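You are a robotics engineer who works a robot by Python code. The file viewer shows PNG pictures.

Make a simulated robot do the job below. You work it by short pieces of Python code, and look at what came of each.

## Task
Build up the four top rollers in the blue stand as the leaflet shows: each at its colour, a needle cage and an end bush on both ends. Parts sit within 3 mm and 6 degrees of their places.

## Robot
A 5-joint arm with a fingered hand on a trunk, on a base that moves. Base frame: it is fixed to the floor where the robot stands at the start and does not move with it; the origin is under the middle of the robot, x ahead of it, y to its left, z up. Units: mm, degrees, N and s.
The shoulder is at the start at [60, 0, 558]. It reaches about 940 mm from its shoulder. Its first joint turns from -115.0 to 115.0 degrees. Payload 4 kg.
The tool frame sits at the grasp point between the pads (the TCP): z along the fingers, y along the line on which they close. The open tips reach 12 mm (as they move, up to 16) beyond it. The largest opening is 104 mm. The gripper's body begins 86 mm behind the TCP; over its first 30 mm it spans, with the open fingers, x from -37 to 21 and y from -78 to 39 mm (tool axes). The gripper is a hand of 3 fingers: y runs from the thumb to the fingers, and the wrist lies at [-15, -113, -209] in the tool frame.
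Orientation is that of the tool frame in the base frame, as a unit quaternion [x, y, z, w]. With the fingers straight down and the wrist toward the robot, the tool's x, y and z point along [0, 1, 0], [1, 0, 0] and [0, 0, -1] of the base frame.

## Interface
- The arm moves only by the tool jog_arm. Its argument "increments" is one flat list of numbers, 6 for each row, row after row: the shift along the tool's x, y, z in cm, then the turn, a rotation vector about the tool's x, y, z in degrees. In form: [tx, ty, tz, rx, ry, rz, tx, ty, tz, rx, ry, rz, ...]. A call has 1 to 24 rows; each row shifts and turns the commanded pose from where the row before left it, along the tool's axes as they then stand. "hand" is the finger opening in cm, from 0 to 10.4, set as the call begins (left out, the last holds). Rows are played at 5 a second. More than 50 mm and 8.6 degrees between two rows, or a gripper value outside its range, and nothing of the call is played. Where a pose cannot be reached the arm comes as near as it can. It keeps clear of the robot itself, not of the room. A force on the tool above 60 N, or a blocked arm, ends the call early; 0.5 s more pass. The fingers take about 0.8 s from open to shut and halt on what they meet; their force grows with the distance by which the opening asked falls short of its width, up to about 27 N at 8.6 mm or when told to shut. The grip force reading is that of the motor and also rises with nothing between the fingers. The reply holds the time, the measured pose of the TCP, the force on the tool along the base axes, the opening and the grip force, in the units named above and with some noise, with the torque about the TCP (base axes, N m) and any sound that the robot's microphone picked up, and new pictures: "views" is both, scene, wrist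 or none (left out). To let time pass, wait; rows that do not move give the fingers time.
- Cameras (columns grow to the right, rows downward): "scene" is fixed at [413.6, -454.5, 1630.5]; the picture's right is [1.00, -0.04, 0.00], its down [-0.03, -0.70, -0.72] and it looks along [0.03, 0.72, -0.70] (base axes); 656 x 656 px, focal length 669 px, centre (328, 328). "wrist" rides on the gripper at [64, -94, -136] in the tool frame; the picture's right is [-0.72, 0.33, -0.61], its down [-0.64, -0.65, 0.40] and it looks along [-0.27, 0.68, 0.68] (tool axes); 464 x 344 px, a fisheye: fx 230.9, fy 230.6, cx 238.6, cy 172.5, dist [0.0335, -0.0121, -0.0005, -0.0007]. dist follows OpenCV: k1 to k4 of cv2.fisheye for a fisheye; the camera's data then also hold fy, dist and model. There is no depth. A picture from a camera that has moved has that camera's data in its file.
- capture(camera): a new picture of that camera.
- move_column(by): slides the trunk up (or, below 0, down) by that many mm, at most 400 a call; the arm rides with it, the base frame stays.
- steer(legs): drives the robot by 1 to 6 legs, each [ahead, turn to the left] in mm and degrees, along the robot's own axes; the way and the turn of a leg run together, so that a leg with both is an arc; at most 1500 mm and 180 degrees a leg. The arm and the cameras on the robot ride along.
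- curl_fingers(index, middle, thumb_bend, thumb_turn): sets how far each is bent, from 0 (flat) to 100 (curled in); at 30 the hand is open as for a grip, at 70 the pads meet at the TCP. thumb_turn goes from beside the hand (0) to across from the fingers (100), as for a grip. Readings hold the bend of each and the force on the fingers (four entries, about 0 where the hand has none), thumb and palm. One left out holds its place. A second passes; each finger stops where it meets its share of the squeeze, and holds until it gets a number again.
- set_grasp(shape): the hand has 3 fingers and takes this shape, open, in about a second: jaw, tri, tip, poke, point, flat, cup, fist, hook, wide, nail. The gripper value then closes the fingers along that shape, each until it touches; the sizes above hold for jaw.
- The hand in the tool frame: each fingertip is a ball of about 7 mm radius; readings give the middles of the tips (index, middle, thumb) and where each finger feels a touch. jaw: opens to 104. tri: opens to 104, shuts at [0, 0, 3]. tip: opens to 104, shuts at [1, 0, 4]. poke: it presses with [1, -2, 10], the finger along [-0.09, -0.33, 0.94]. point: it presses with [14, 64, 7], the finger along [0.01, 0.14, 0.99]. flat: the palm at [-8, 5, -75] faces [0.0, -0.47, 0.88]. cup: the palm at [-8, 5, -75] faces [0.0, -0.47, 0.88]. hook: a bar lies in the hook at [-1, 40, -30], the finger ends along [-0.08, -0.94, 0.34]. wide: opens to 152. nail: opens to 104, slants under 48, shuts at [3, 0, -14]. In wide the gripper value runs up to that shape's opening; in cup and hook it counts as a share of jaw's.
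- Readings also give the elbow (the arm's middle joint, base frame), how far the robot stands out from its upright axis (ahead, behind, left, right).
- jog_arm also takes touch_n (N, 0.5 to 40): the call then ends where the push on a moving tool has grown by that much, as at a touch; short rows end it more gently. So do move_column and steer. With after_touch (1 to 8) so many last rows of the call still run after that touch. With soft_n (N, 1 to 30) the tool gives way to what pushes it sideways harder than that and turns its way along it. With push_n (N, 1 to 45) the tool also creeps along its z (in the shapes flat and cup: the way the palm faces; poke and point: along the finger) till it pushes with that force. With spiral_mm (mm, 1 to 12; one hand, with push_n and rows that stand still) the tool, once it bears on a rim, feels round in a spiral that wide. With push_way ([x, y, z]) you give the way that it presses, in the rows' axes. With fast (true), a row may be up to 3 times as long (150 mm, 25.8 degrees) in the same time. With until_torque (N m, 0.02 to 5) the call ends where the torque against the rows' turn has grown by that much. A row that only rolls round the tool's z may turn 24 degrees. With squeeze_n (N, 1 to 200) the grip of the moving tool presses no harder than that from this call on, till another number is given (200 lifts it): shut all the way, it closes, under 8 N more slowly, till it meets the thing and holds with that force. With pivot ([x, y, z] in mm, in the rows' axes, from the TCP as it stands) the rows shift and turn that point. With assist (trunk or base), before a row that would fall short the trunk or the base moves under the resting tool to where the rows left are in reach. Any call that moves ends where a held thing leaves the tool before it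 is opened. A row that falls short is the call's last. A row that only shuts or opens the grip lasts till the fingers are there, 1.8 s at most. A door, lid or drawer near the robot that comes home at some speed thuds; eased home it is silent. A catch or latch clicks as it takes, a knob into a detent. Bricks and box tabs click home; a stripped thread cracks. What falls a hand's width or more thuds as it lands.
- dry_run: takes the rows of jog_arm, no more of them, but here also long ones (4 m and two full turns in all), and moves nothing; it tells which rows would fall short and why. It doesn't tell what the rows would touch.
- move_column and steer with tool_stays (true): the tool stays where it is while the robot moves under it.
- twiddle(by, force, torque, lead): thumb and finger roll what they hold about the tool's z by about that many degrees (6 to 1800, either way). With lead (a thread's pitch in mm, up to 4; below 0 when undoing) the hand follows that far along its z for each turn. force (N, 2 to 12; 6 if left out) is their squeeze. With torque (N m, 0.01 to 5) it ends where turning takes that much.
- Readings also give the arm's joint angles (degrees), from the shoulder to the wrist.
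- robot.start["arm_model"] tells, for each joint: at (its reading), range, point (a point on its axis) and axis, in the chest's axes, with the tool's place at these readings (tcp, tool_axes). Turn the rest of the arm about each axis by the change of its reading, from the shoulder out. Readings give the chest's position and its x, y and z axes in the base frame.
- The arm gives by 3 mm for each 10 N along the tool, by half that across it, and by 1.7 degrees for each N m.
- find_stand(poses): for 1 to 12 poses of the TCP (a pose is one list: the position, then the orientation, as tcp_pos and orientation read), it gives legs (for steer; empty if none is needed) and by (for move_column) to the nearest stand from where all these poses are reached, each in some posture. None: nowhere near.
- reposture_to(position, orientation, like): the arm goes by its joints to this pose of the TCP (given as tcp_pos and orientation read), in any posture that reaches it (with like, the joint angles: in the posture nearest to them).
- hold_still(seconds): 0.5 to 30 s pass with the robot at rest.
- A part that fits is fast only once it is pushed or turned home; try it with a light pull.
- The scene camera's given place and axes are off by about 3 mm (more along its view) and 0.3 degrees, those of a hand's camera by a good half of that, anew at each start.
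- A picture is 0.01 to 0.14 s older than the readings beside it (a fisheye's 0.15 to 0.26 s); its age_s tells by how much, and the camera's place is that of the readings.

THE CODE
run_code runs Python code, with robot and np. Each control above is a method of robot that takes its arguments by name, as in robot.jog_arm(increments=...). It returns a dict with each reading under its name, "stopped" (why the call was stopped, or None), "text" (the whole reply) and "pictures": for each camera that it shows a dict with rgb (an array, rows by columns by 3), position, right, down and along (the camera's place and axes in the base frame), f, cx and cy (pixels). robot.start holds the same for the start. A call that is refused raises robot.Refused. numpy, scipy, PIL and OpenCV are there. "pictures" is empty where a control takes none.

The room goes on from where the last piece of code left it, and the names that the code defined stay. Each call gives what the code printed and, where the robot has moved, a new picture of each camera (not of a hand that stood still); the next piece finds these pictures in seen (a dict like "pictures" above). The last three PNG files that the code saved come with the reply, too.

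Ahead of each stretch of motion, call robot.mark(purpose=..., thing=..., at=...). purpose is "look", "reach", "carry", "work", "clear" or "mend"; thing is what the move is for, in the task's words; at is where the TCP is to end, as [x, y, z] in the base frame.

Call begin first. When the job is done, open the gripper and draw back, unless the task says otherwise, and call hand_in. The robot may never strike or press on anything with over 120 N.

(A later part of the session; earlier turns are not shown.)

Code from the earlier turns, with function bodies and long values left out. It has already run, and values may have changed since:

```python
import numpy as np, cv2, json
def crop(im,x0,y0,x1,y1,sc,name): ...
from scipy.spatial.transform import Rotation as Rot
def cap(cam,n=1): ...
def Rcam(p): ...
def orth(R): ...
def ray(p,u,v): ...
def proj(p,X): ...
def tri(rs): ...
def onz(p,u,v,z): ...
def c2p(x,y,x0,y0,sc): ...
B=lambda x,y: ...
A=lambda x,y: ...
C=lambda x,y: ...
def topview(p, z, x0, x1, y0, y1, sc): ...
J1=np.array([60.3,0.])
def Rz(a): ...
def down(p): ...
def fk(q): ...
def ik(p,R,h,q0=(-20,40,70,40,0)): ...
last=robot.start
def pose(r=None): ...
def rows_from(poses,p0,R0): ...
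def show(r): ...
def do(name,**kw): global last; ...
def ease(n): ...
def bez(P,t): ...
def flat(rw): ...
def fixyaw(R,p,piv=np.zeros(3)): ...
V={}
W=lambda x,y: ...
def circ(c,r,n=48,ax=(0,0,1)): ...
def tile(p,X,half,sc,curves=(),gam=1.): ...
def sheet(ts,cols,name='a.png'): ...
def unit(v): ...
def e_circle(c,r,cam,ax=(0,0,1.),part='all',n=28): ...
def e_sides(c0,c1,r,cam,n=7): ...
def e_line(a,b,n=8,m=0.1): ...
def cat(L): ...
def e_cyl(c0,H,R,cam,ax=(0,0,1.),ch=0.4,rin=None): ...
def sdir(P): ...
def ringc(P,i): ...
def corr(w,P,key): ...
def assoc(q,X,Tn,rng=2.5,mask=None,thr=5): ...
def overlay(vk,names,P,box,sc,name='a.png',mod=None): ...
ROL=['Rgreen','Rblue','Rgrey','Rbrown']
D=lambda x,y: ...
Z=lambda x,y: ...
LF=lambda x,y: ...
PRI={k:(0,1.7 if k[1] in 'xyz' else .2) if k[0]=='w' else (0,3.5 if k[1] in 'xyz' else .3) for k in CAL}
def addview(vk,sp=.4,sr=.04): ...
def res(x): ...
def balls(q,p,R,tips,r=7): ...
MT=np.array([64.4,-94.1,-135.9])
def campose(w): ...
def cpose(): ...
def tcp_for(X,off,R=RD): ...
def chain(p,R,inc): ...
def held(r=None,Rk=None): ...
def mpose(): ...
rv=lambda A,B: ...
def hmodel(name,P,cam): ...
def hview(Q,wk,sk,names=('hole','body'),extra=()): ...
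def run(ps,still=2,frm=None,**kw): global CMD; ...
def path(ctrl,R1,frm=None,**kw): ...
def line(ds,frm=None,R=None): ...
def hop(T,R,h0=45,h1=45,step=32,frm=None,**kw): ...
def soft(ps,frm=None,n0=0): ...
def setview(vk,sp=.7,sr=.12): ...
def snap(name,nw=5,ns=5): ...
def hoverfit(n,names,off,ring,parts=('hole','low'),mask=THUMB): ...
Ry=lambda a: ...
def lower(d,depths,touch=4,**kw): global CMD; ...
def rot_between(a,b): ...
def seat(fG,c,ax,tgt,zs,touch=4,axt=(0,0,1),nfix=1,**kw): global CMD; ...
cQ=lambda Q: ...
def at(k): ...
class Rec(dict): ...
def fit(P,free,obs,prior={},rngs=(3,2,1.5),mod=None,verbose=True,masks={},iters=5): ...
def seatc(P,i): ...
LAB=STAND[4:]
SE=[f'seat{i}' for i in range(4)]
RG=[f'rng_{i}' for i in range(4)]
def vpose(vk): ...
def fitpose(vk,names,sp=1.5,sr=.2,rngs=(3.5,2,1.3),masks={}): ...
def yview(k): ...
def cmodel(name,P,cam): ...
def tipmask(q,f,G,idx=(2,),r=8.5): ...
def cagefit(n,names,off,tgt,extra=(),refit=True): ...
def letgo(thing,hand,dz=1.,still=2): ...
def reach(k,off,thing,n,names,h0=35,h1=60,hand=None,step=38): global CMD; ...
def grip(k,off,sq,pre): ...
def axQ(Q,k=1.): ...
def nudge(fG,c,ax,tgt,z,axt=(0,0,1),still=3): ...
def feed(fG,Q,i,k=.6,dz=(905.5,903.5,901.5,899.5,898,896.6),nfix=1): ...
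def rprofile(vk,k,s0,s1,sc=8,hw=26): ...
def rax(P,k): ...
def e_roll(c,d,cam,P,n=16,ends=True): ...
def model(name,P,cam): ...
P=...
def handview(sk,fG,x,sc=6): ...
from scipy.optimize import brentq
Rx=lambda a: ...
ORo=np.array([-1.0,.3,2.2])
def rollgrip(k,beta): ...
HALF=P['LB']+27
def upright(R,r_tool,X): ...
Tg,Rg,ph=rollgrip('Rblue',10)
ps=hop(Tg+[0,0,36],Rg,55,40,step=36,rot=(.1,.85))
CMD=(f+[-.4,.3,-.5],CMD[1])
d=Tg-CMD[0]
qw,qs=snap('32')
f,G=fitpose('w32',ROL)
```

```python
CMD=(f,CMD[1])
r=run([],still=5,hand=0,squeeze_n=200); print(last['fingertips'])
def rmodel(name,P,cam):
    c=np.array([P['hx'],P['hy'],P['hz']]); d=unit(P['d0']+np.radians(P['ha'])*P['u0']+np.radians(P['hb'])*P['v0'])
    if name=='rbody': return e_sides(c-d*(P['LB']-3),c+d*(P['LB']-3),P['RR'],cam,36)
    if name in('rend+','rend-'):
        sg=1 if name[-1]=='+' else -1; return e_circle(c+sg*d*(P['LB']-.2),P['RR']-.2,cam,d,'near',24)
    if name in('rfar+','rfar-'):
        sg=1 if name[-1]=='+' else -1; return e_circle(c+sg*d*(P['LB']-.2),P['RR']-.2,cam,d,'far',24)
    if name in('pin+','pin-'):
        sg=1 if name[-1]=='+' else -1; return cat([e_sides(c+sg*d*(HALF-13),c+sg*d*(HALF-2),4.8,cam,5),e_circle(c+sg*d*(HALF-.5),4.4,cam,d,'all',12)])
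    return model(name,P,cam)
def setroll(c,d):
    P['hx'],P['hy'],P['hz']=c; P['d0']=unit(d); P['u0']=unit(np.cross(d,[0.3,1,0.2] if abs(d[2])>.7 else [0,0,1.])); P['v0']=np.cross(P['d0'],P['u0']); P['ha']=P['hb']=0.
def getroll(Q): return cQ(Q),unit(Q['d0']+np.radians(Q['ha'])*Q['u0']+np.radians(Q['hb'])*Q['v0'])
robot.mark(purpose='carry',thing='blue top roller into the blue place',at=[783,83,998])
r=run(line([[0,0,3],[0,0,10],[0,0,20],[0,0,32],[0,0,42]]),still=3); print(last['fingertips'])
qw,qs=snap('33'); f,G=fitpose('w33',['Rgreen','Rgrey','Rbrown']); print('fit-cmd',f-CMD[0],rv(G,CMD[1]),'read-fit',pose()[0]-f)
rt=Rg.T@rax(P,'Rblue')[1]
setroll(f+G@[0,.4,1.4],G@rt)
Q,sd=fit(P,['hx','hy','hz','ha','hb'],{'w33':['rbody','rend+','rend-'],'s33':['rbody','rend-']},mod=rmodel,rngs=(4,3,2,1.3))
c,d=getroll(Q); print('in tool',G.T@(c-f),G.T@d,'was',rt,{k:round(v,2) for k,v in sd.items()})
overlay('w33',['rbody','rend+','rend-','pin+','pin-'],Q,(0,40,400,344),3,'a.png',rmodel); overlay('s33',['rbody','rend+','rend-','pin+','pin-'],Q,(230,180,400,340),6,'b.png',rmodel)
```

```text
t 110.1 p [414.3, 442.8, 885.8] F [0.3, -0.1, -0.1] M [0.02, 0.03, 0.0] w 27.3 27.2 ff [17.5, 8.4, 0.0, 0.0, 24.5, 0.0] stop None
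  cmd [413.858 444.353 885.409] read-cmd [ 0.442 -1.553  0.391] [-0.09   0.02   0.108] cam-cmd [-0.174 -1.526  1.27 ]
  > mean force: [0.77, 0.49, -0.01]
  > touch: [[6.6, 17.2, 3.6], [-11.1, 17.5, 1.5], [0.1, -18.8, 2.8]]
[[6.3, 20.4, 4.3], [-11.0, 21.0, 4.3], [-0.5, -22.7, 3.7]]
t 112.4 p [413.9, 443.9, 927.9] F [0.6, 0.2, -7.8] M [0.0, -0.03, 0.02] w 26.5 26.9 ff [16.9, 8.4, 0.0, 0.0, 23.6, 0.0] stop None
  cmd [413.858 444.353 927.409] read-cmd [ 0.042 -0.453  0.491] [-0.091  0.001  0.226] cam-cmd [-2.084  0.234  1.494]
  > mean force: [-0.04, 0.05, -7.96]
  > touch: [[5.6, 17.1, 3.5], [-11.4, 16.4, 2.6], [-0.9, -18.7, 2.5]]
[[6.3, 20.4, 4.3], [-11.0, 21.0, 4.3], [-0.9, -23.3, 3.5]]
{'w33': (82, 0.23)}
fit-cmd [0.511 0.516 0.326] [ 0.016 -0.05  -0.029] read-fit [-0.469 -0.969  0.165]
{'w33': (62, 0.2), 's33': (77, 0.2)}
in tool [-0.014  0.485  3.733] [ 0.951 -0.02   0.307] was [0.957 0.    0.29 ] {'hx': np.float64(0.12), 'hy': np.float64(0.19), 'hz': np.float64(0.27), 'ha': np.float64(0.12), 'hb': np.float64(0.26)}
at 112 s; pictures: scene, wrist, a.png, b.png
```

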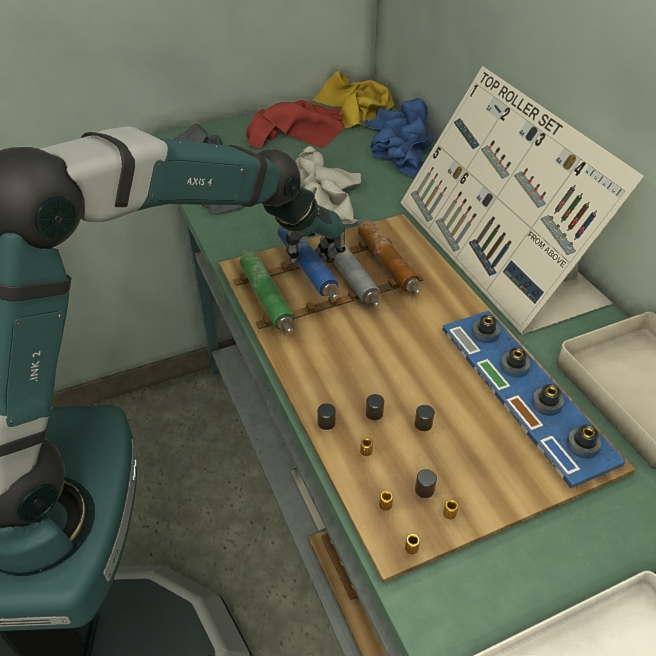

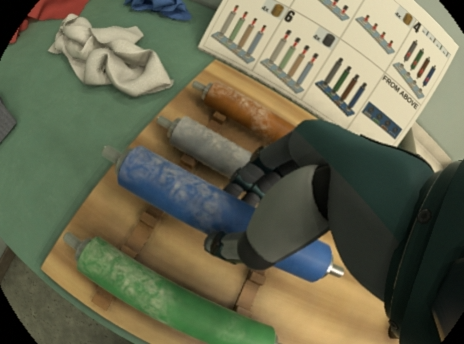

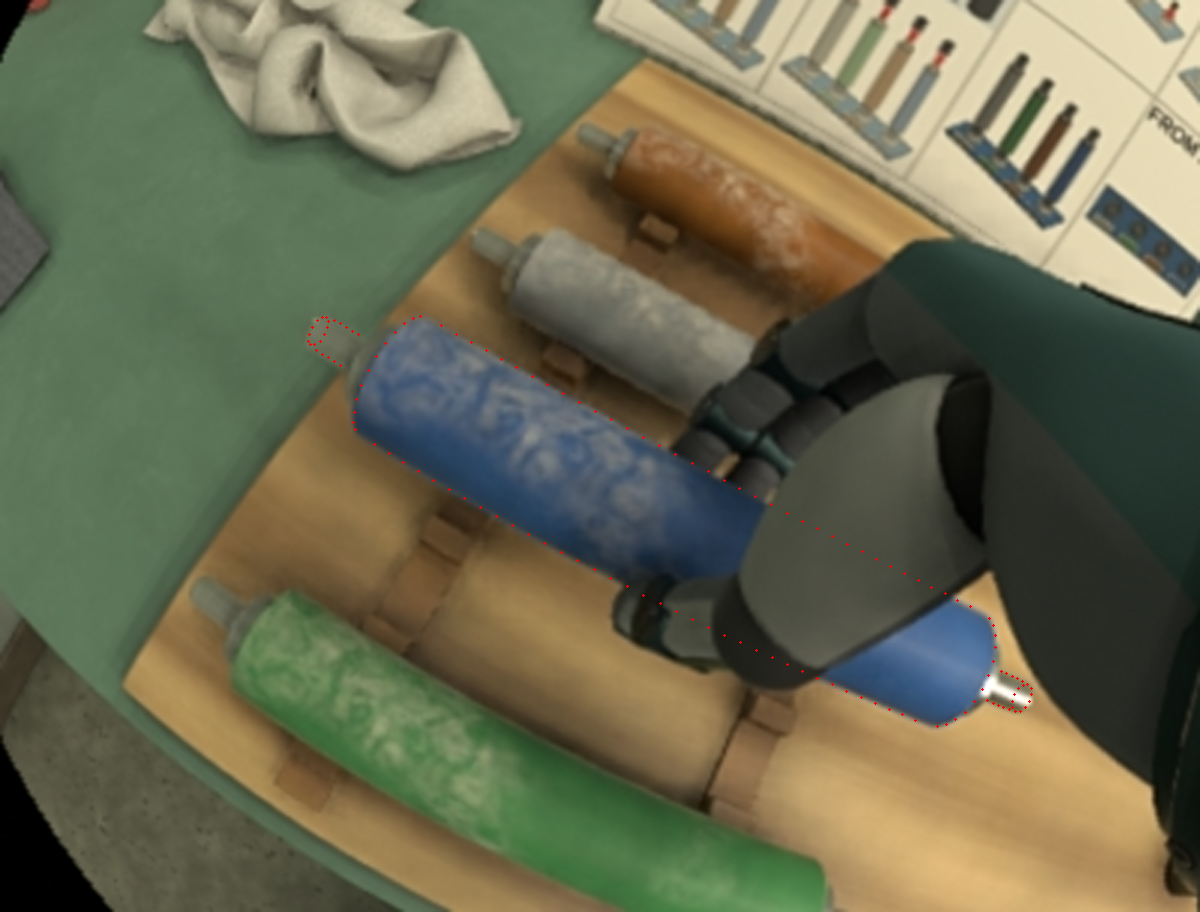

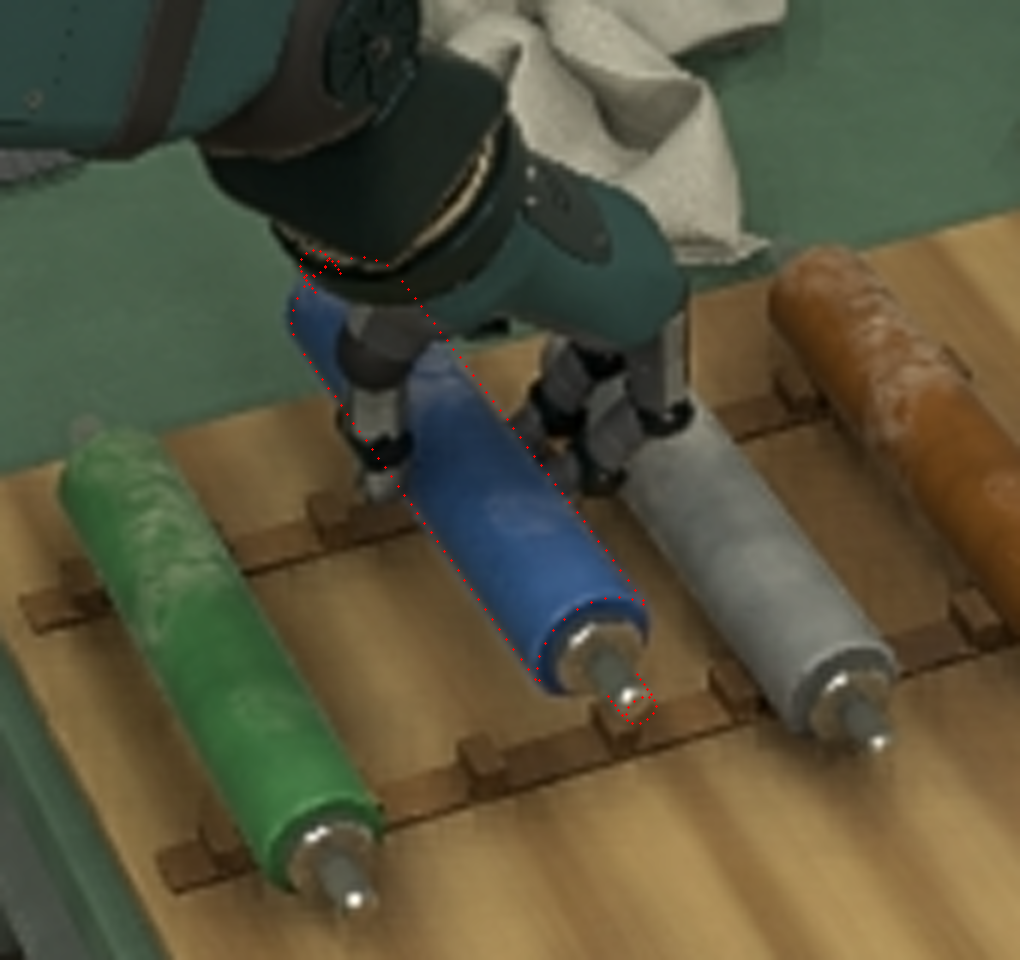

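```python
def rollcarry(fG,c,d,i,gap=9,**kw):
    f,G=fG; oc=G.T@(c-f); rt=G.T@d
    R1=rot_between(G@rt,[0,0,-1])@G; T,R=tcp_for(seatc(P,i)+[0,0,HALF+gap],oc,R1)
    rad=unit(np.r_[T[:2]-J1,0]); lf=np.array([-rad[1],rad[0],0])
    ps=path([f+[0,0,120],(f+T)/2*[1,1,0]+[0,0,1075],T-rad*35+lf*15+[0,0,40],T+[0,0,25],T],R,frm=fG,step=kw.get('step',42),astep=kw.get('astep',7.6),rot=kw.get('rot',(0.0,.88)))
    q=ik(f,G,958)[0]
    for p,Rk in ps:
        cc=p+Rk@oc; dd=Rk@rt; q,e=ik(p,Rk,958,q)
        dist=[min(np.linalg.norm((cc+s*dd-seatc(P,j))[:2]) for s in np.linspace(-HALF,HALF,9)) for j in range(i+1,4)]
        print(p.round(),'tip',(cc+HALF*dd).round(),'cam z',round((p+Rk@MT)[2]),q.round(),round(e,1),np.round(dist))
    return ps,oc,rt
ps,oc,rt=rollcarry((f,G),c,d,3); print(len(ps))
print(robot.dry_run(increments=flat(rows_from(ps,f,G)))['text'])
```

```text
[416. 443. 944.] tip [362. 546. 933.] cam z 1104 [-48.  16.  99.  34.  28.] 0.0 []
[421. 438. 963.] tip [359. 534. 945.] cam z 1119 [-48.  15.  97.  37.  21.] 0.0 []
[432. 427. 981.] tip [362. 515. 956.] cam z 1132 [-47.  14.  95.  39.  13.] 0.0 []
[447. 412. 998.] tip [371. 492. 963.] cam z 1142 [-45.  13.  94.  40.   4.] 0.0 []
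[ 466.  393. 1011.] tip [385. 464. 967.] cam z 1147 [-43.  12.  93.  40.  -5.] 0.0 []
[ 486.  372. 1023.] tip [405. 435. 969.] cam z 1149 [-41.  11.  94.  38. -14.] 0.0 []
[ 509.  350. 1033.] tip [429. 404. 969.] cam z 1147 [-38.   9.  95.  36. -22.] 0.0 []
[ 532.  325. 1041.] tip [457. 373. 967.] cam z 1142 [-35.   8.  96.  32. -30.] 0.0 []
[ 557.  300. 1047.] tip [488. 343. 964.] cam z 1134 [-32.   7.  98.  27. -37.] 0.0 []
[ 582.  275. 1052.] tip [521. 312. 960.] cam z 1124 [-29.   7. 100.  22. -44.] 0.0 []
[ 607.  249. 1056.] tip [556. 281. 957.] cam z 1113 [-26.   7. 101.  17. -50.] 0.0 []
[ 632.  224. 1059.] tip [591. 251. 954.] cam z 1100 [-23.   7. 102.  11. -56.] 0.0 []
[ 656.  199. 1060.] tip [626. 221. 950.] cam z 1086 [-21.   8. 103.   5. -61.] 0.0 []
[ 680.  176. 1061.] tip [660. 191. 948.] cam z 1072 [-18.  10. 104.  -1. -66.] 0.0 []
[ 702.  153. 1060.] tip [692. 163. 945.] cam z 1058 [-16.  12. 103.  -7. -71.] 0.0 []
[ 723.  133. 1059.] tip [722. 136. 943.] cam z 1045 [-14.  15. 103. -12. -75.] 0.0 []
[ 743.  115. 1056.] tip [746. 114. 940.] cam z 1034 [-12.  18. 101. -15. -78.] 0.0 []
[ 761.   99. 1051.] tip [764.  98. 935.] cam z 1030 [-11.  20.  98. -15. -78.] 0.0 []
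[ 775.   88. 1043.] tip [779.  86. 927.] cam z 1022 [ -9.  23.  96. -15. -78.] 0.0 []
[ 782.   84. 1029.] tip [785.  82. 914.] cam z 1008 [ -9.  25.  95. -16. -78.] 0.0 []
20
every row is in reach
fingertips at the last pose, as now bent (base frame): [[792.0, 100.0, 1026.0], [796.0, 97.0, 1042.0], [771.0, 61.0, 1032.0]]
at 112 s; pictures: scene, wrist
```

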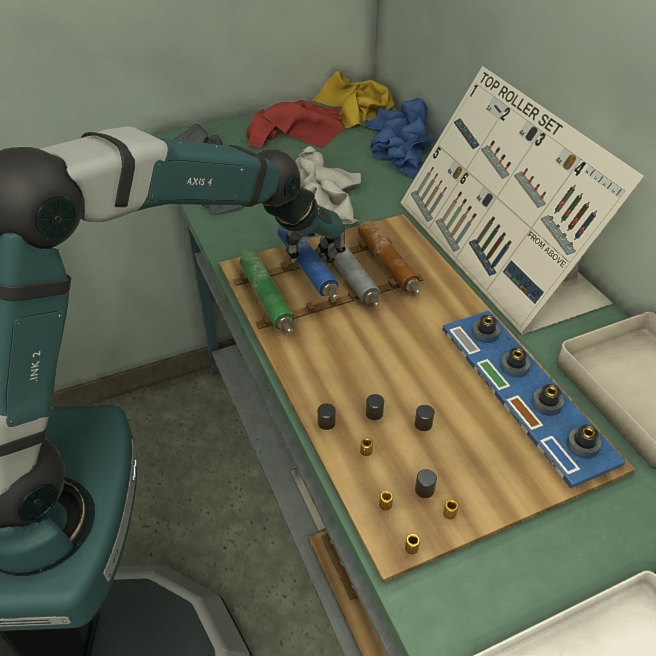

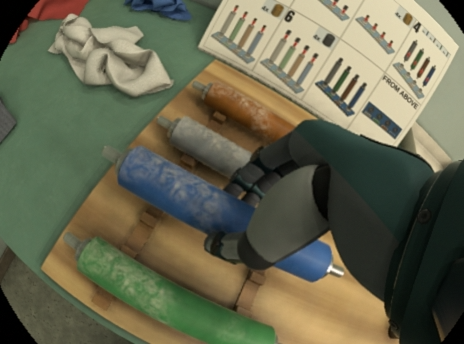

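```python
import io,contextlib
with contextlib.redirect_stdout(io.StringIO()): ps,oc,rt=rollcarry((f,G),c,d,3,gap=13)
r=run(soft(ps),still=3,frm=(f,G)); print(last['fingertips'])
def rollfit(n,names,oc,rt,i,rngs=(5,3.5,2,1.3),sparts=('rbody','rend+','rfar-'),smask=None):
    f,G=fitpose('w'+n,names); print('fit-cmd',f-CMD[0],rv(G,CMD[1]),'read-fit',pose()[0]-f)
    setroll(f+G@oc,G@rt)
    Q,sd=fit(P,['hx','hy','hz','ha','hb'],{'w'+n:['rbody','rend+','rend-'],'s'+n:list(sparts)},mod=rmodel,rngs=rngs,masks={'s'+n:smask} if smask else {})
    c,d=getroll(Q); tip=c+HALF*d
    print('in tool',G.T@(c-f),G.T@d,'was',oc,rt,{k:round(float(v),2) for k,v in sd.items()}); print('tilt deg',np.degrees(-d[:2]),'tip',tip,'target-tip',seatc(P,i)-tip)
    ts=[]
    for k,h in(('w'+n,125),('s'+n,90)):
        q=corr(V[k],Q,k); ts.append(tile(q,c+d*10,h,375/h,[rmodel(m,Q,q['position'])[0] for m in ['rbody','rend+','rend-','pin+','pin-']],gam=.8))
    sheet(ts,2,'a.png'); ts=[]
    for k,h in(('w'+n,32),('s'+n,24)):
        q=corr(V[k],Q,k); ts.append(tile(q,tip,h,384/h,[rmodel(m,Q,q['position'])[0] for m in ['rend+','pin+',f'seat{i}']]+[circ(seatc(P,i),5.5,16)],gam=.7))
    sheet(ts,2,'b.png')
    return (f,G),c,d
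qw,qs=snap('34')
fG,c,d=rollfit('34',SE+RG+LAB,oc,rt,3)
```

```text
t 117.3 p [779.3, 82.9, 1036.4] F [0.1, -0.3, -8.1] M [0.0, 0.02, -0.01] w 25.6 26.5 ff [16.0, 9.4, 0.1, 0.0, 25.6, 0.0] stop None
  cmd [ 782.065   83.584 1033.492] read-cmd [-2.765 -0.684  2.908] [-0.362 -0.028  0.117] cam-cmd [-2.176 -1.616  4.193]
  > mean force: [0.31, 0.12, -8.18]
  > touch: [[8.2, 17.3, 4.3], [-9.7, 17.2, 2.9], [1.4, -18.7, 2.3]]
[[7.3, 20.5, 4.0], [-10.3, 21.0, 4.2], [1.2, -22.2, 2.8]]
{'w34': (151, 0.17)}
fit-cmd [-3.16  -0.037  4.194] [-0.079 -0.176  0.06 ] read-fit [ 0.395 -0.647 -1.286]
{'w34': (55, 0.42), 's34': (88, 0.3)}
in tool [ 1.476 -0.413  2.052] [ 0.946 -0.024  0.325] was [-0.014  0.485  3.733] [ 0.951 -0.02   0.307] {'hx': 0.12, 'hy': 0.09, 'hz': 0.2, 'ha': 0.13, 'hb': 0.11}
tilt deg [-0.942  0.825] tip [781.92   80.829 920.824] target-tip [  3.489   1.444 -16.308]
at 117 s; pictures: scene, wrist, a.png, b.png
```

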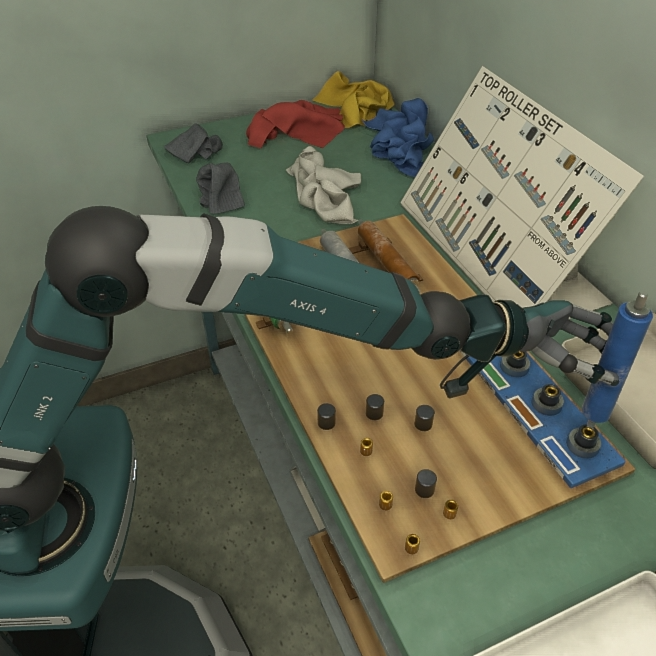

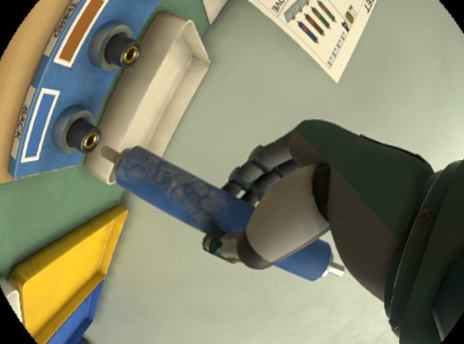

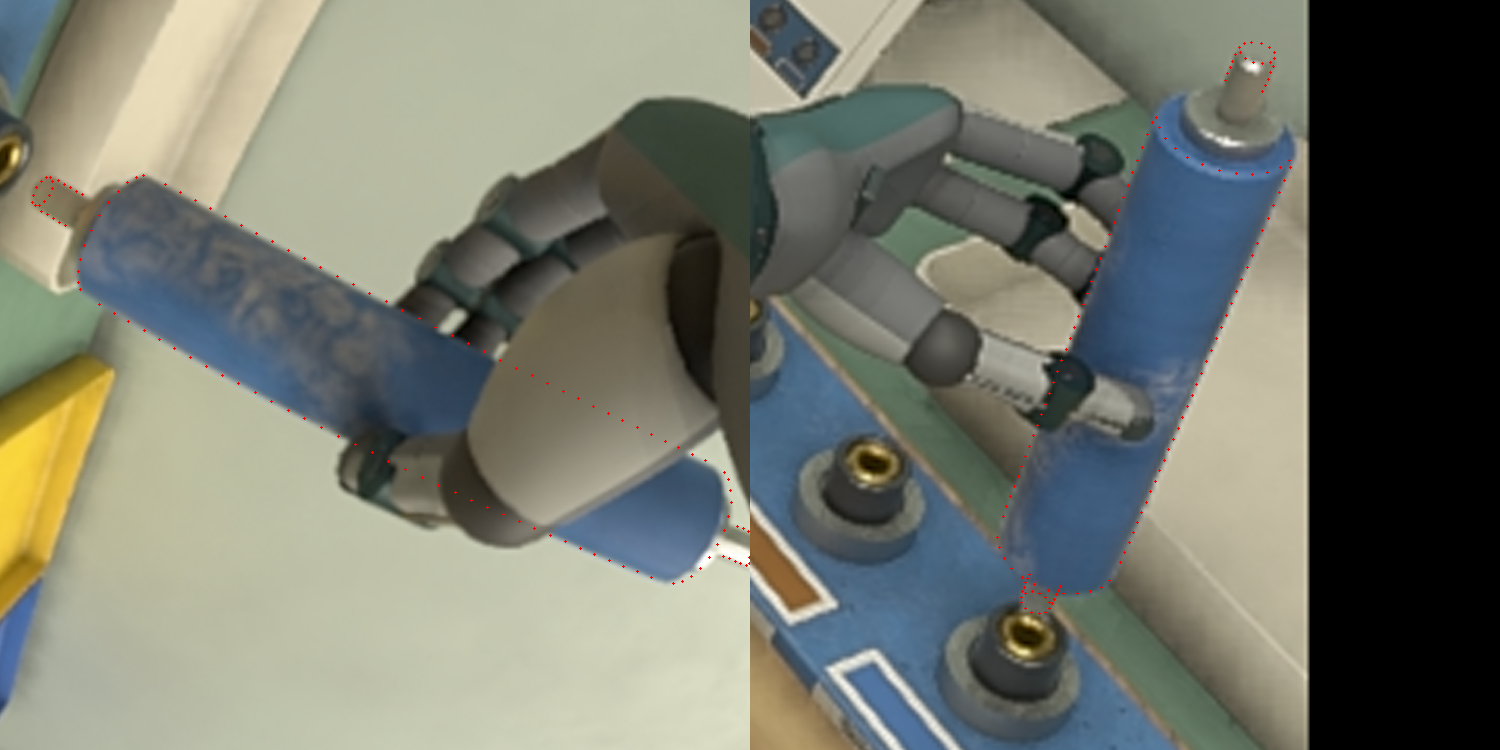

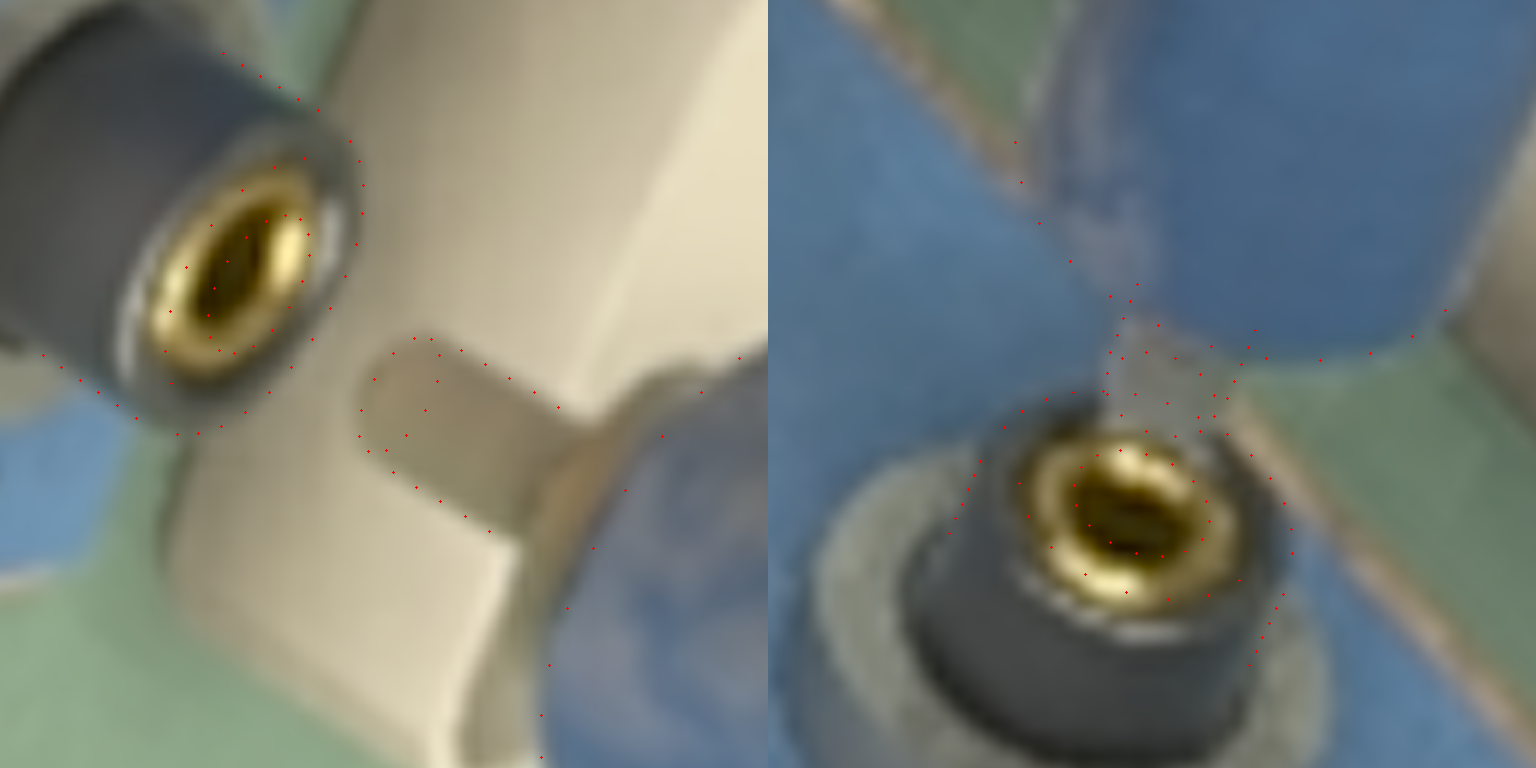

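```python
def rollfit(n,names,oc,rt,i,rngs=(5,3.5,2,1.3),sparts=('rbody','rend+','rfar-'),smask=None,refit=True):
    f,G=fitpose('w'+n,names) if refit else vpose('w'+n); print('fit-cmd',f-CMD[0],rv(G,CMD[1]),'read-fit',pose()[0]-f)
    setroll(f+G@oc,G@rt)
    ob={'w'+n:['rbody','rend+','rend-'],'s'+n:list(sparts)}; mk={'s'+n:smask} if smask else {}
    Q,sd=fit(P,['hx','hy','hz','ha','hb'],ob,mod=rmodel,rngs=rngs,masks=mk,verbose=False)
    ob['w'+n]=ob['w'+n]+['pinw']
    Q,sd=fit(Q,['hx','hy','hz','ha','hb','LB'],ob,{'LB':(87.5,.5)},mod=rmodel,rngs=(1.5,1.2),masks=mk)
    c,d=getroll(Q); tip=c+HALF*d
    print('LB',round(Q['LB'],2),'in tool',G.T@(c-f),G.T@d,'was',oc,rt); print('tilt deg',np.degrees(-d[:2]),'tip',tip,'target-tip',seatc(P,i)-tip)
    ts=[]
    for k,h in(('w'+n,125),('s'+n,90)):
        q=corr(V[k],Q,k); ts.append(tile(q,c+d*10,h,375/h,[rmodel(m,Q,q['position'])[0] for m in ['rbody','rend+','rend-','pin+','pin-']],gam=.8))
    sheet(ts,2,'a.png'); ts=[]
    for k,h in(('w'+n,32),('s'+n,24)):
        q=corr(V[k],Q,k); ts.append(tile(q,tip,h,384/h,[rmodel(m,Q,q['position'])[0] for m in ['rend+','pin+',f'seat{i}']]+[circ(seatc(P,i),5.5,16)],gam=.7))
    sheet(ts,2,'b.png')
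    return (f,G),c,d
_rmodel=rmodel
def rmodel(name,P,cam):
    if name=='pinw':
        c,d=getroll(P); return e_sides(c+d*(HALF-14),c+d*(HALF-2),4.8,cam,10)
    return _rmodel(name,P,cam)
# seats again, now with the cages in them
_model3=model
def model(name,P,cam):
    z=np.array([0,0,1.])
    if name[:4]=='seat':
        c=seatc(P,int(name[4])); return cat([e_circle(c-.8*z,P['Rb']-.4,cam,z,'far'),e_sides(c-14*z,c-2*z,P['Rb'],cam,6),e_circle(c+P['zc']*z,P['Rco'],cam,z,'all',20)])
    return _model3(name,P,cam)
P['zc']=-.5; P['Rco']=7.9
OB3={'s31':SE,'s32':SE,'w34':['seat2','seat3','rng_2','rng_3','lab2','lab3'],'w29':SE[1:]+RG[1:]+LAB,'w26':SE[2:]+RG[2:]+LAB}
print([seatc(P,i)[:2] for i in range(4)])
P,sd=fit(P,['zc','Rco']+[f's{i}{c}' for i in range(4) for c in 'xy']+[v+'_'+c for v in OB3 if v[0]=='w' for c in 'xyzabc'],OB3,PRI,rngs=(1.5,1.2))
print([seatc(P,i)[:2] for i in range(4)],P['zc'],P['Rco'])
fG,c,d=rollfit('34',None,oc,rt,3,refit=False)
oc,rt=fG[1].T@(c-fG[0]),fG[1].T@d
def rnudge(fG,c,d,i,z):
    f,G=fG; tip=c+HALF*d; off=G.T@(tip-f); R1=rot_between(d,[0,0,-1])@G; t=np.r_[seatc(P,i)[:2],z]; ps=[]
    for k,kz in((.5,.3),(.9,.65),(1,.9),(1,1)):
        Rm=Rot.from_rotvec(Rot.from_matrix(R1@G.T).as_rotvec()*k).as_matrix()@G
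        ps.append(tcp_for(tip+(t-tip)*[k,k,kz],off,Rm))
    return run(ps,still=3,frm=fG)
rnudge(fG,c,d,3,908)
qw,qs=snap('35')
fG,c,d=rollfit('35',SE+RG+LAB,oc,rt,3,rngs=(3,2,1.3))
```

```text
[array([696.695, 304.961]), array([725.828, 230.761]), array([755.465, 156.184]), array([785.41 ,  82.273])]
{'s31': (180, 0.27), 's32': (180, 0.27), 'w34': (174, 0.15), 'w29': (230, 0.16), 'w26': (201, 0.08)}
[array([696.859, 304.68 ]), array([726.133, 230.992]), array([755.532, 156.312]), array([785.085,  82.194])] -0.6486235670129001 6.936352452947826
fit-cmd [-3.38  -0.037  4.457] [-0.1   -0.174  0.055] read-fit [ 0.615 -0.646 -1.549]
{'w34': (79, 0.15), 's34': (87, 0.2)}
LB 87.04 in tool [ 2.289 -0.308  2.542] [ 0.946 -0.024  0.324] was [-0.014  0.485  3.733] [ 0.951 -0.02   0.307]
tilt deg [-0.937  0.842] tip [781.942  80.793 920.166] target-tip [  3.142   1.402 -15.65 ]
t 119.0 p [784.5, 82.5, 1023.3] F [0.0, -0.2, -8.9] M [0.01, 0.02, 0.01] w 25.6 26.6 ff [15.9, 9.3, 0.0, 0.0, 25.5, 0.0] stop None
  cmd [ 783.76    83.224 1025.849] read-cmd [ 0.74  -0.724 -2.549] [-0.324  0.125  0.081] cam-cmd [ 0.656 -2.077 -0.997]
  > mean force: [-0.27, 0.31, -8.24]
  > touch: [[8.0, 16.4, 3.6], [-10.7, 17.6, 2.6], [0.0, -18.7, 3.1]]
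{'w35': (173, 0.17)}
fit-cmd [-0.144  0.069 -0.111] [-0.128 -0.051  0.026] read-fit [ 0.884 -0.793 -2.438]
{'w35': (77, 0.18), 's35': (84, 0.17)}
LB 87.07 in tool [ 2.132 -0.263  2.6  ] [ 0.946 -0.032  0.324] was [ 2.289 -0.308  2.542] [ 0.946 -0.024  0.324]
tilt deg [0.179 0.463] tip [784.697  81.313 908.028] target-tip [ 0.388  0.881 -3.512]
at 119 s; pictures: scene, wrist, a.png, b.png
```

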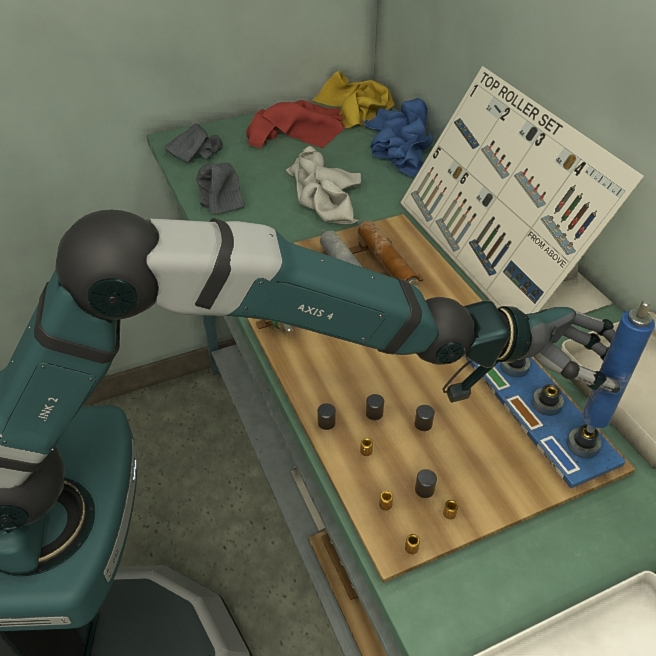

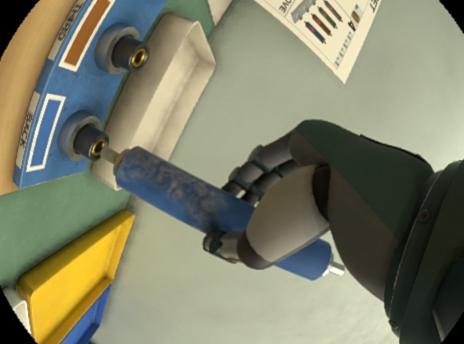

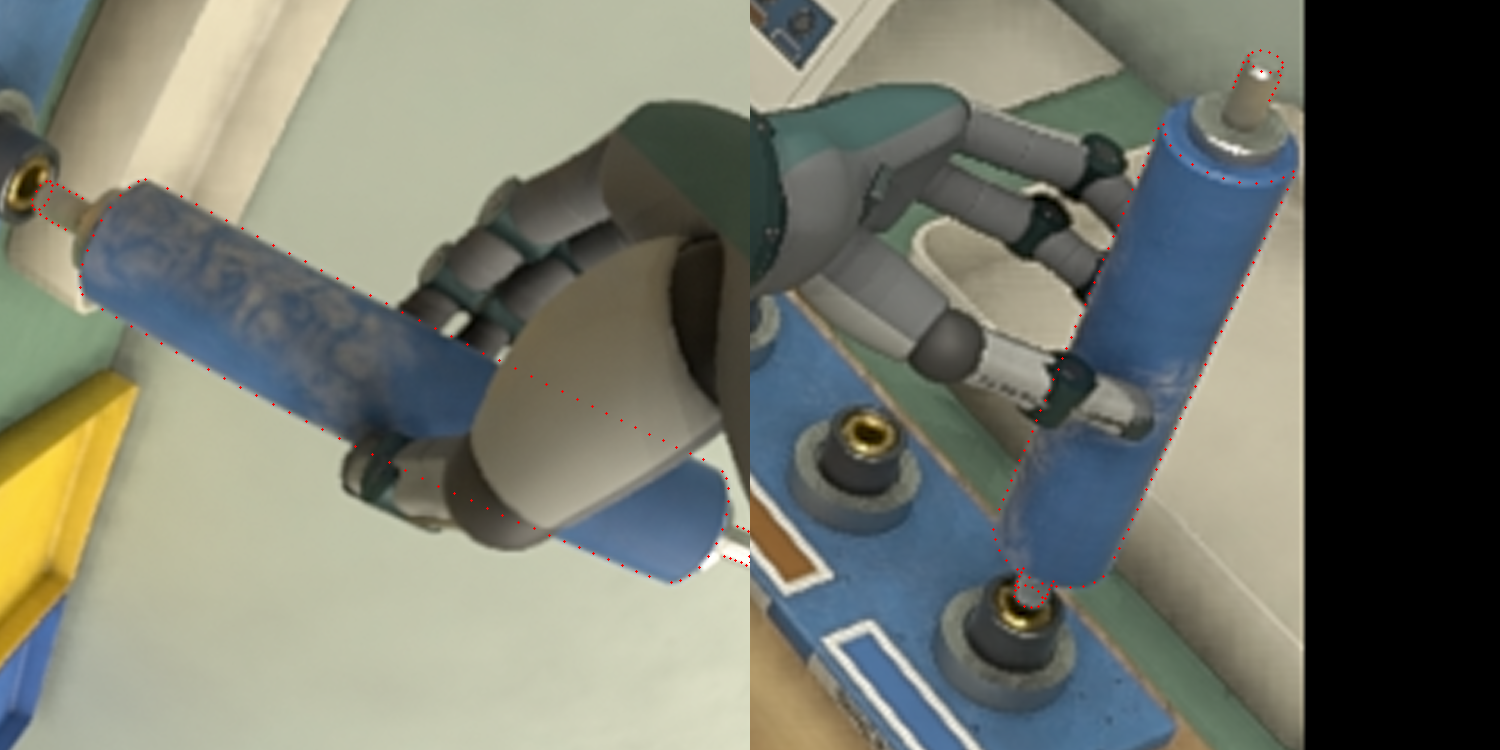

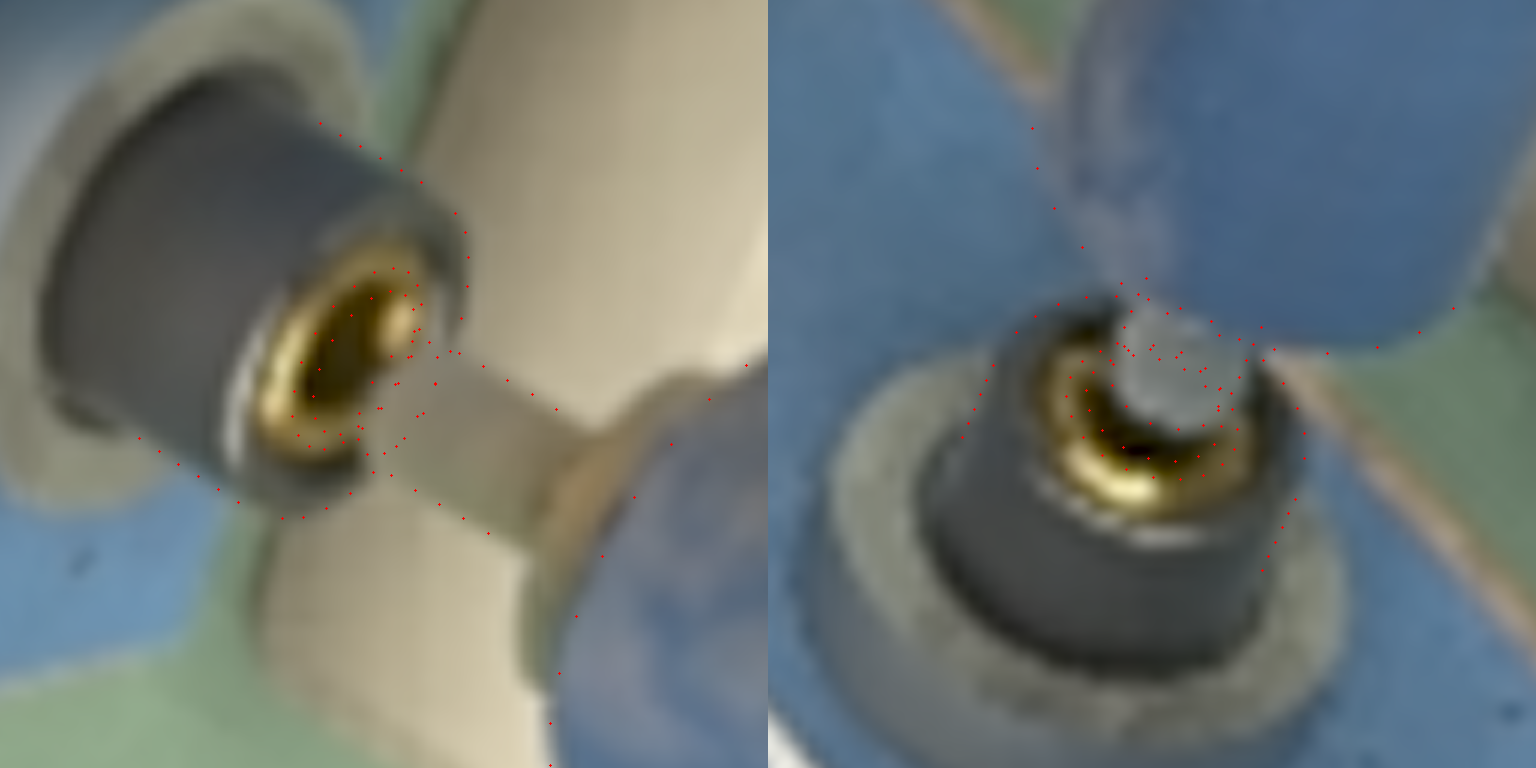

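```python
def rseat(fG,c,d,i,zs=(907,905,903,900.5,897,893,889,886,884,882.3,880.8),touch=6):
    return seat(fG,c+HALF*d,-d,seatc(P,i),zs,touch=touch,nfix=1)
r=rseat(fG,c,d,3)
qw,qs=snap('36')
sheet([tile(qw,seatc(P,3),40,9,gam=.7),tile(qs,seatc(P,3),30,12,gam=.7)],2)
```

```text
t 122.0 p [783.2, 81.8, 998.7] F [0.0, -0.4, -4.5] M [-0.04, 0.01, -0.03] w 25.6 27.1 ff [15.9, 9.2, 0.1, 0.1, 25.7, 0.1] stop stopped in row 11: the force on the tool changed by as much as was asked; the commanded pose now lies on the row's line, as far along as the tool got
  cmd [783.638  83.226 998.518] read-cmd [-0.438 -1.426  0.182] [-0.212  0.007 -0.192] cam-cmd [ 0.884 -1.91   2.601]
  > touch: [[7.9, 16.7, 3.5], [-10.1, 17.7, 2.9], [1.0, -18.4, 2.7]]
  > stopped in row 11: the force on the tool changed by as much as was asked; the commanded pose now lies on the row's line, as far along as the tool got
  held point now at z 883.4
at 122 s; pictures: scene, wrist, a.png
```

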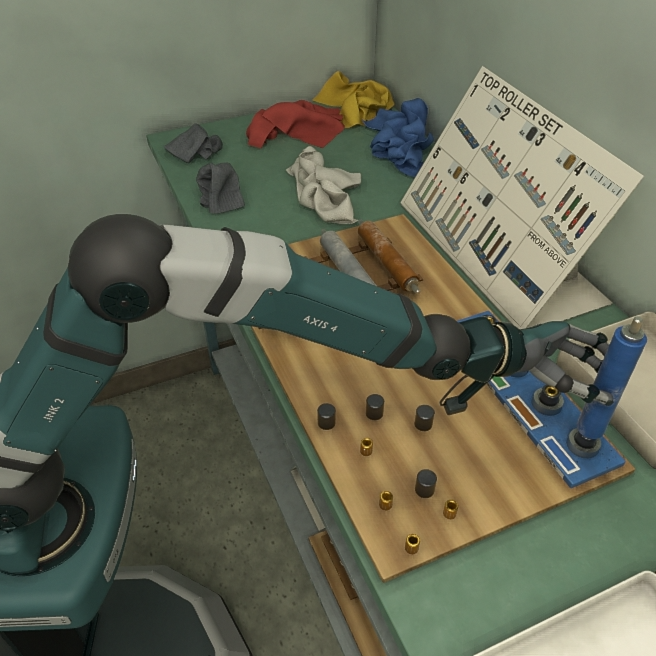

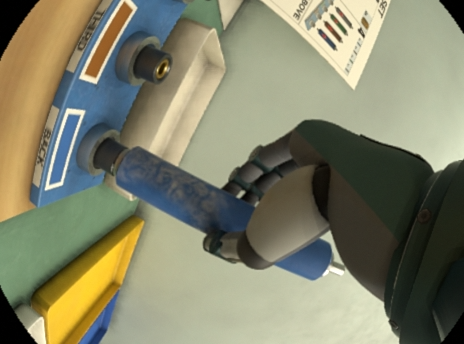

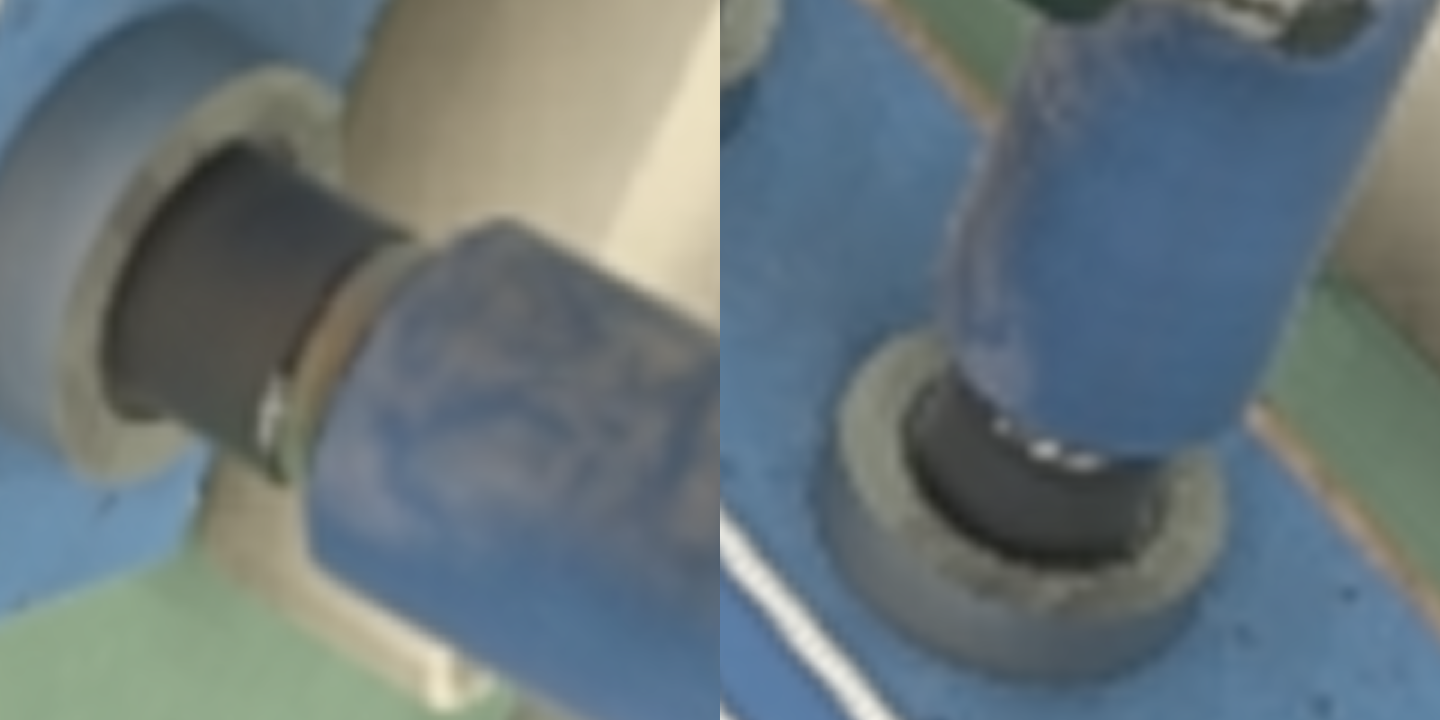

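```python
letgo('blue top roller',5.6,0,3)
def handpts(w):
    h=w/2+7.5
    return np.array([[6,h,4,7.5],[-11,h,4,7.5],[0,-h-.5,3,8],[7,h+11,-12,9],[-15,h+11,-12,9],[10,h*.6+31,-42,10],[-20,h*.6+31,-42,10],[0,-h-5,-14,10],[0,-h*.5-25,-45,12],[12,28,-80,12],[-20,28,-80,12],[-8,-45,-100,35],[-8,0,-95,25],[64,-94,-136,22],[-15,-80,-160,45],[-15,-113,-209,55]],float)
def clear(ps,w,standing,top=1135,p0=None):
    hp=handpts(w); out=[]; prev=p0 or CMD
    for p,R in ps:
        m=1e9; zmin=1e9
        for t in (.33,.66,1):
            X=(prev[0]+hp[:,:3]@prev[1].T)*(1-t)+t*(p+hp[:,:3]@R.T); zmin=min(zmin,(X[:,2]-hp[:,3]).min())
            for j in standing:
                dh=np.linalg.norm(X[:,:2]-seatc(P,j)[:2],axis=1)-18; dz=X[:,2]-top
                m=min(m,(np.where(dz>0,np.hypot(np.maximum(dh,0),dz),dh)-hp[:,3]).min())
        out.append((round(m),round(zmin))); prev=(p,R)
    return out
def away(k,standing,w=56,h=36):
    Tg,Rg,ph=rollgrip(k,10); p0,R0=CMD; zh=unit(R0[:,2]*[1,1,0]); T=Tg+[0,0,h]
    ps=path([p0-zh*70,p0-zh*170,T+[0,-20,110],T+[0,0,50],T],Rg,step=42,astep=7.6,rot=(.14,.92))
    print(len(ps),clear(ps,w,standing)); return ps,Tg,Rg
ps,Tg,Rg=away('Rbrown',[3])
for p,R in ps: print(p.round(),end=' ')
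print(robot.dry_run(increments=flat(rows_from(ps,*CMD)))['text'])
qw,qs=snap('37')
sheet([tile(qw,CMD[0],125,3,gam=.8),tile(qs,CMD[0],90,4.1,gam=.8)],2)
```

```text
t 124.2 p [783.5, 82.0, 998.6] F [-0.9, 0.2, 0.8] M [0.01, 0.0, -0.01] w 55.9 0.0 ff [0.0, 0.0, 0.0, 0.0, 0.1, 0.0] stop None
  cmd [ 783.638   83.226 1001.138] read-cmd [-0.138 -1.226 -2.538] [-0.277 -0.076  0.068] cam-cmd [ 1.055 -1.785 -0.167]
  > mean force: [0.05, -0.03, -0.72]
25 [(10, 960), (12, 960), (19, 960), (29, 960), (43, 961), (59, 967), (77, 978), (97, 991), (118, 992), (141, 992), (165, 992), (190, 992), (215, 992), (241, 991), (267, 990), (280, 987), (294, 984), (308, 979), (321, 973), (331, 964), (341, 954), (348, 941), (354, 928), (359, 914), (360, 902)]
[ 773.   89. 1001.] [ 762.   96. 1001.] [ 748.  106. 1001.] [ 735.  118. 1002.] [ 721.  132. 1002.] [ 707.  148. 1003.] [ 693.  166. 1004.] [ 680.  186. 1004.] [ 667.  207. 1005.] [ 655.  229. 1005.] [ 644.  252. 1005.] [ 633.  276. 1005.] [ 622.  300. 1005.] [ 613.  324. 1004.] [ 604.  348. 1002.] [ 595.  372. 1000.] [587. 395. 997.] [580. 418. 993.] [574. 439. 988.] [569. 458. 981.] [564. 475. 972.] [561. 489. 961.] [559. 498. 948.] [558. 502. 934.] [558. 503. 922.] Traceback (most recent call last):
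  File "code62", line 23, in <module>
    print(robot.dry_run(increments=flat(rows_from(ps,*CMD)))['text'])
          ~~~~~~~~~~~~~^^^^^^^^^^^^^^^^^^^^^^^^^^^^^^^^^^^^^
Refused: increments must be a list of 6 to 144 entries
at 124 s; pictures: scene, wrist
```

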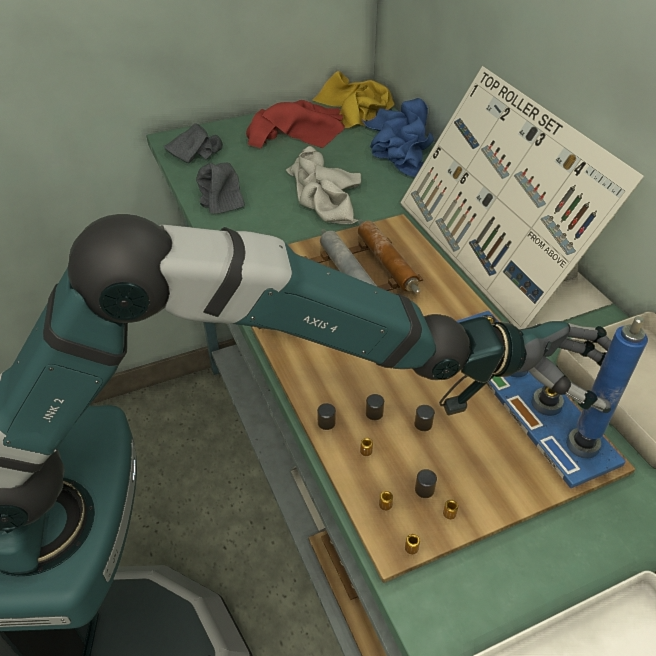

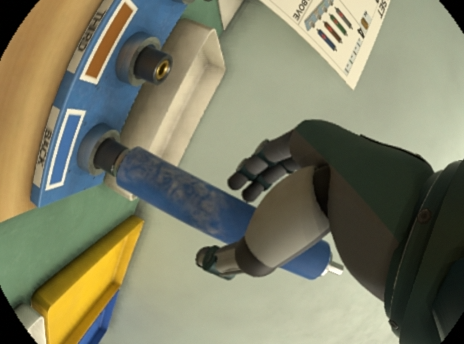

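```python
print(CMD[0],last['tcp_pos'],last['gripper_width'])
def away(k,standing,w=56,h=36):
    Tg,Rg,ph=rollgrip(k,10); p0,R0=CMD; zh=unit(R0[:,2]*[1,1,0]); T=Tg+[0,0,h]
    ps=path([p0-zh*70,p0-zh*170,T+[0,-20,110],T+[0,0,50],T],Rg,step=45,astep=8.4,rot=(.09,.95))
    print(len(ps),clear(ps,w,standing)); return ps,Tg,Rg
ps,Tg,Rg=away('Rbrown',[3])
print(robot.dry_run(increments=flat(rows_from(ps,*CMD)))['text'])
qw,qs=snap('37')
sheet([tile(qw,CMD[0],125,3,gam=.8),tile(qs,CMD[0],90,4.1,gam=.8)],2)
```

```text
[ 783.638   83.226 1001.138] [783.5, 82.0, 998.6] 55.9
20 [(10, 960), (14, 960), (25, 961), (41, 967), (61, 979), (84, 991), (110, 992), (139, 992), (168, 992), (199, 992), (231, 992), (263, 990), (282, 986), (299, 982), (317, 975), (331, 965), (343, 952), (353, 935), (358, 917), (360, 902)]
every row is in reach
fingertips at the last pose, as now bent (base frame): [[590.0, 520.0, 911.0], [595.0, 504.0, 908.0], [527.0, 489.0, 924.0]]
at 124 s; pictures: scene, wrist, a.png
```

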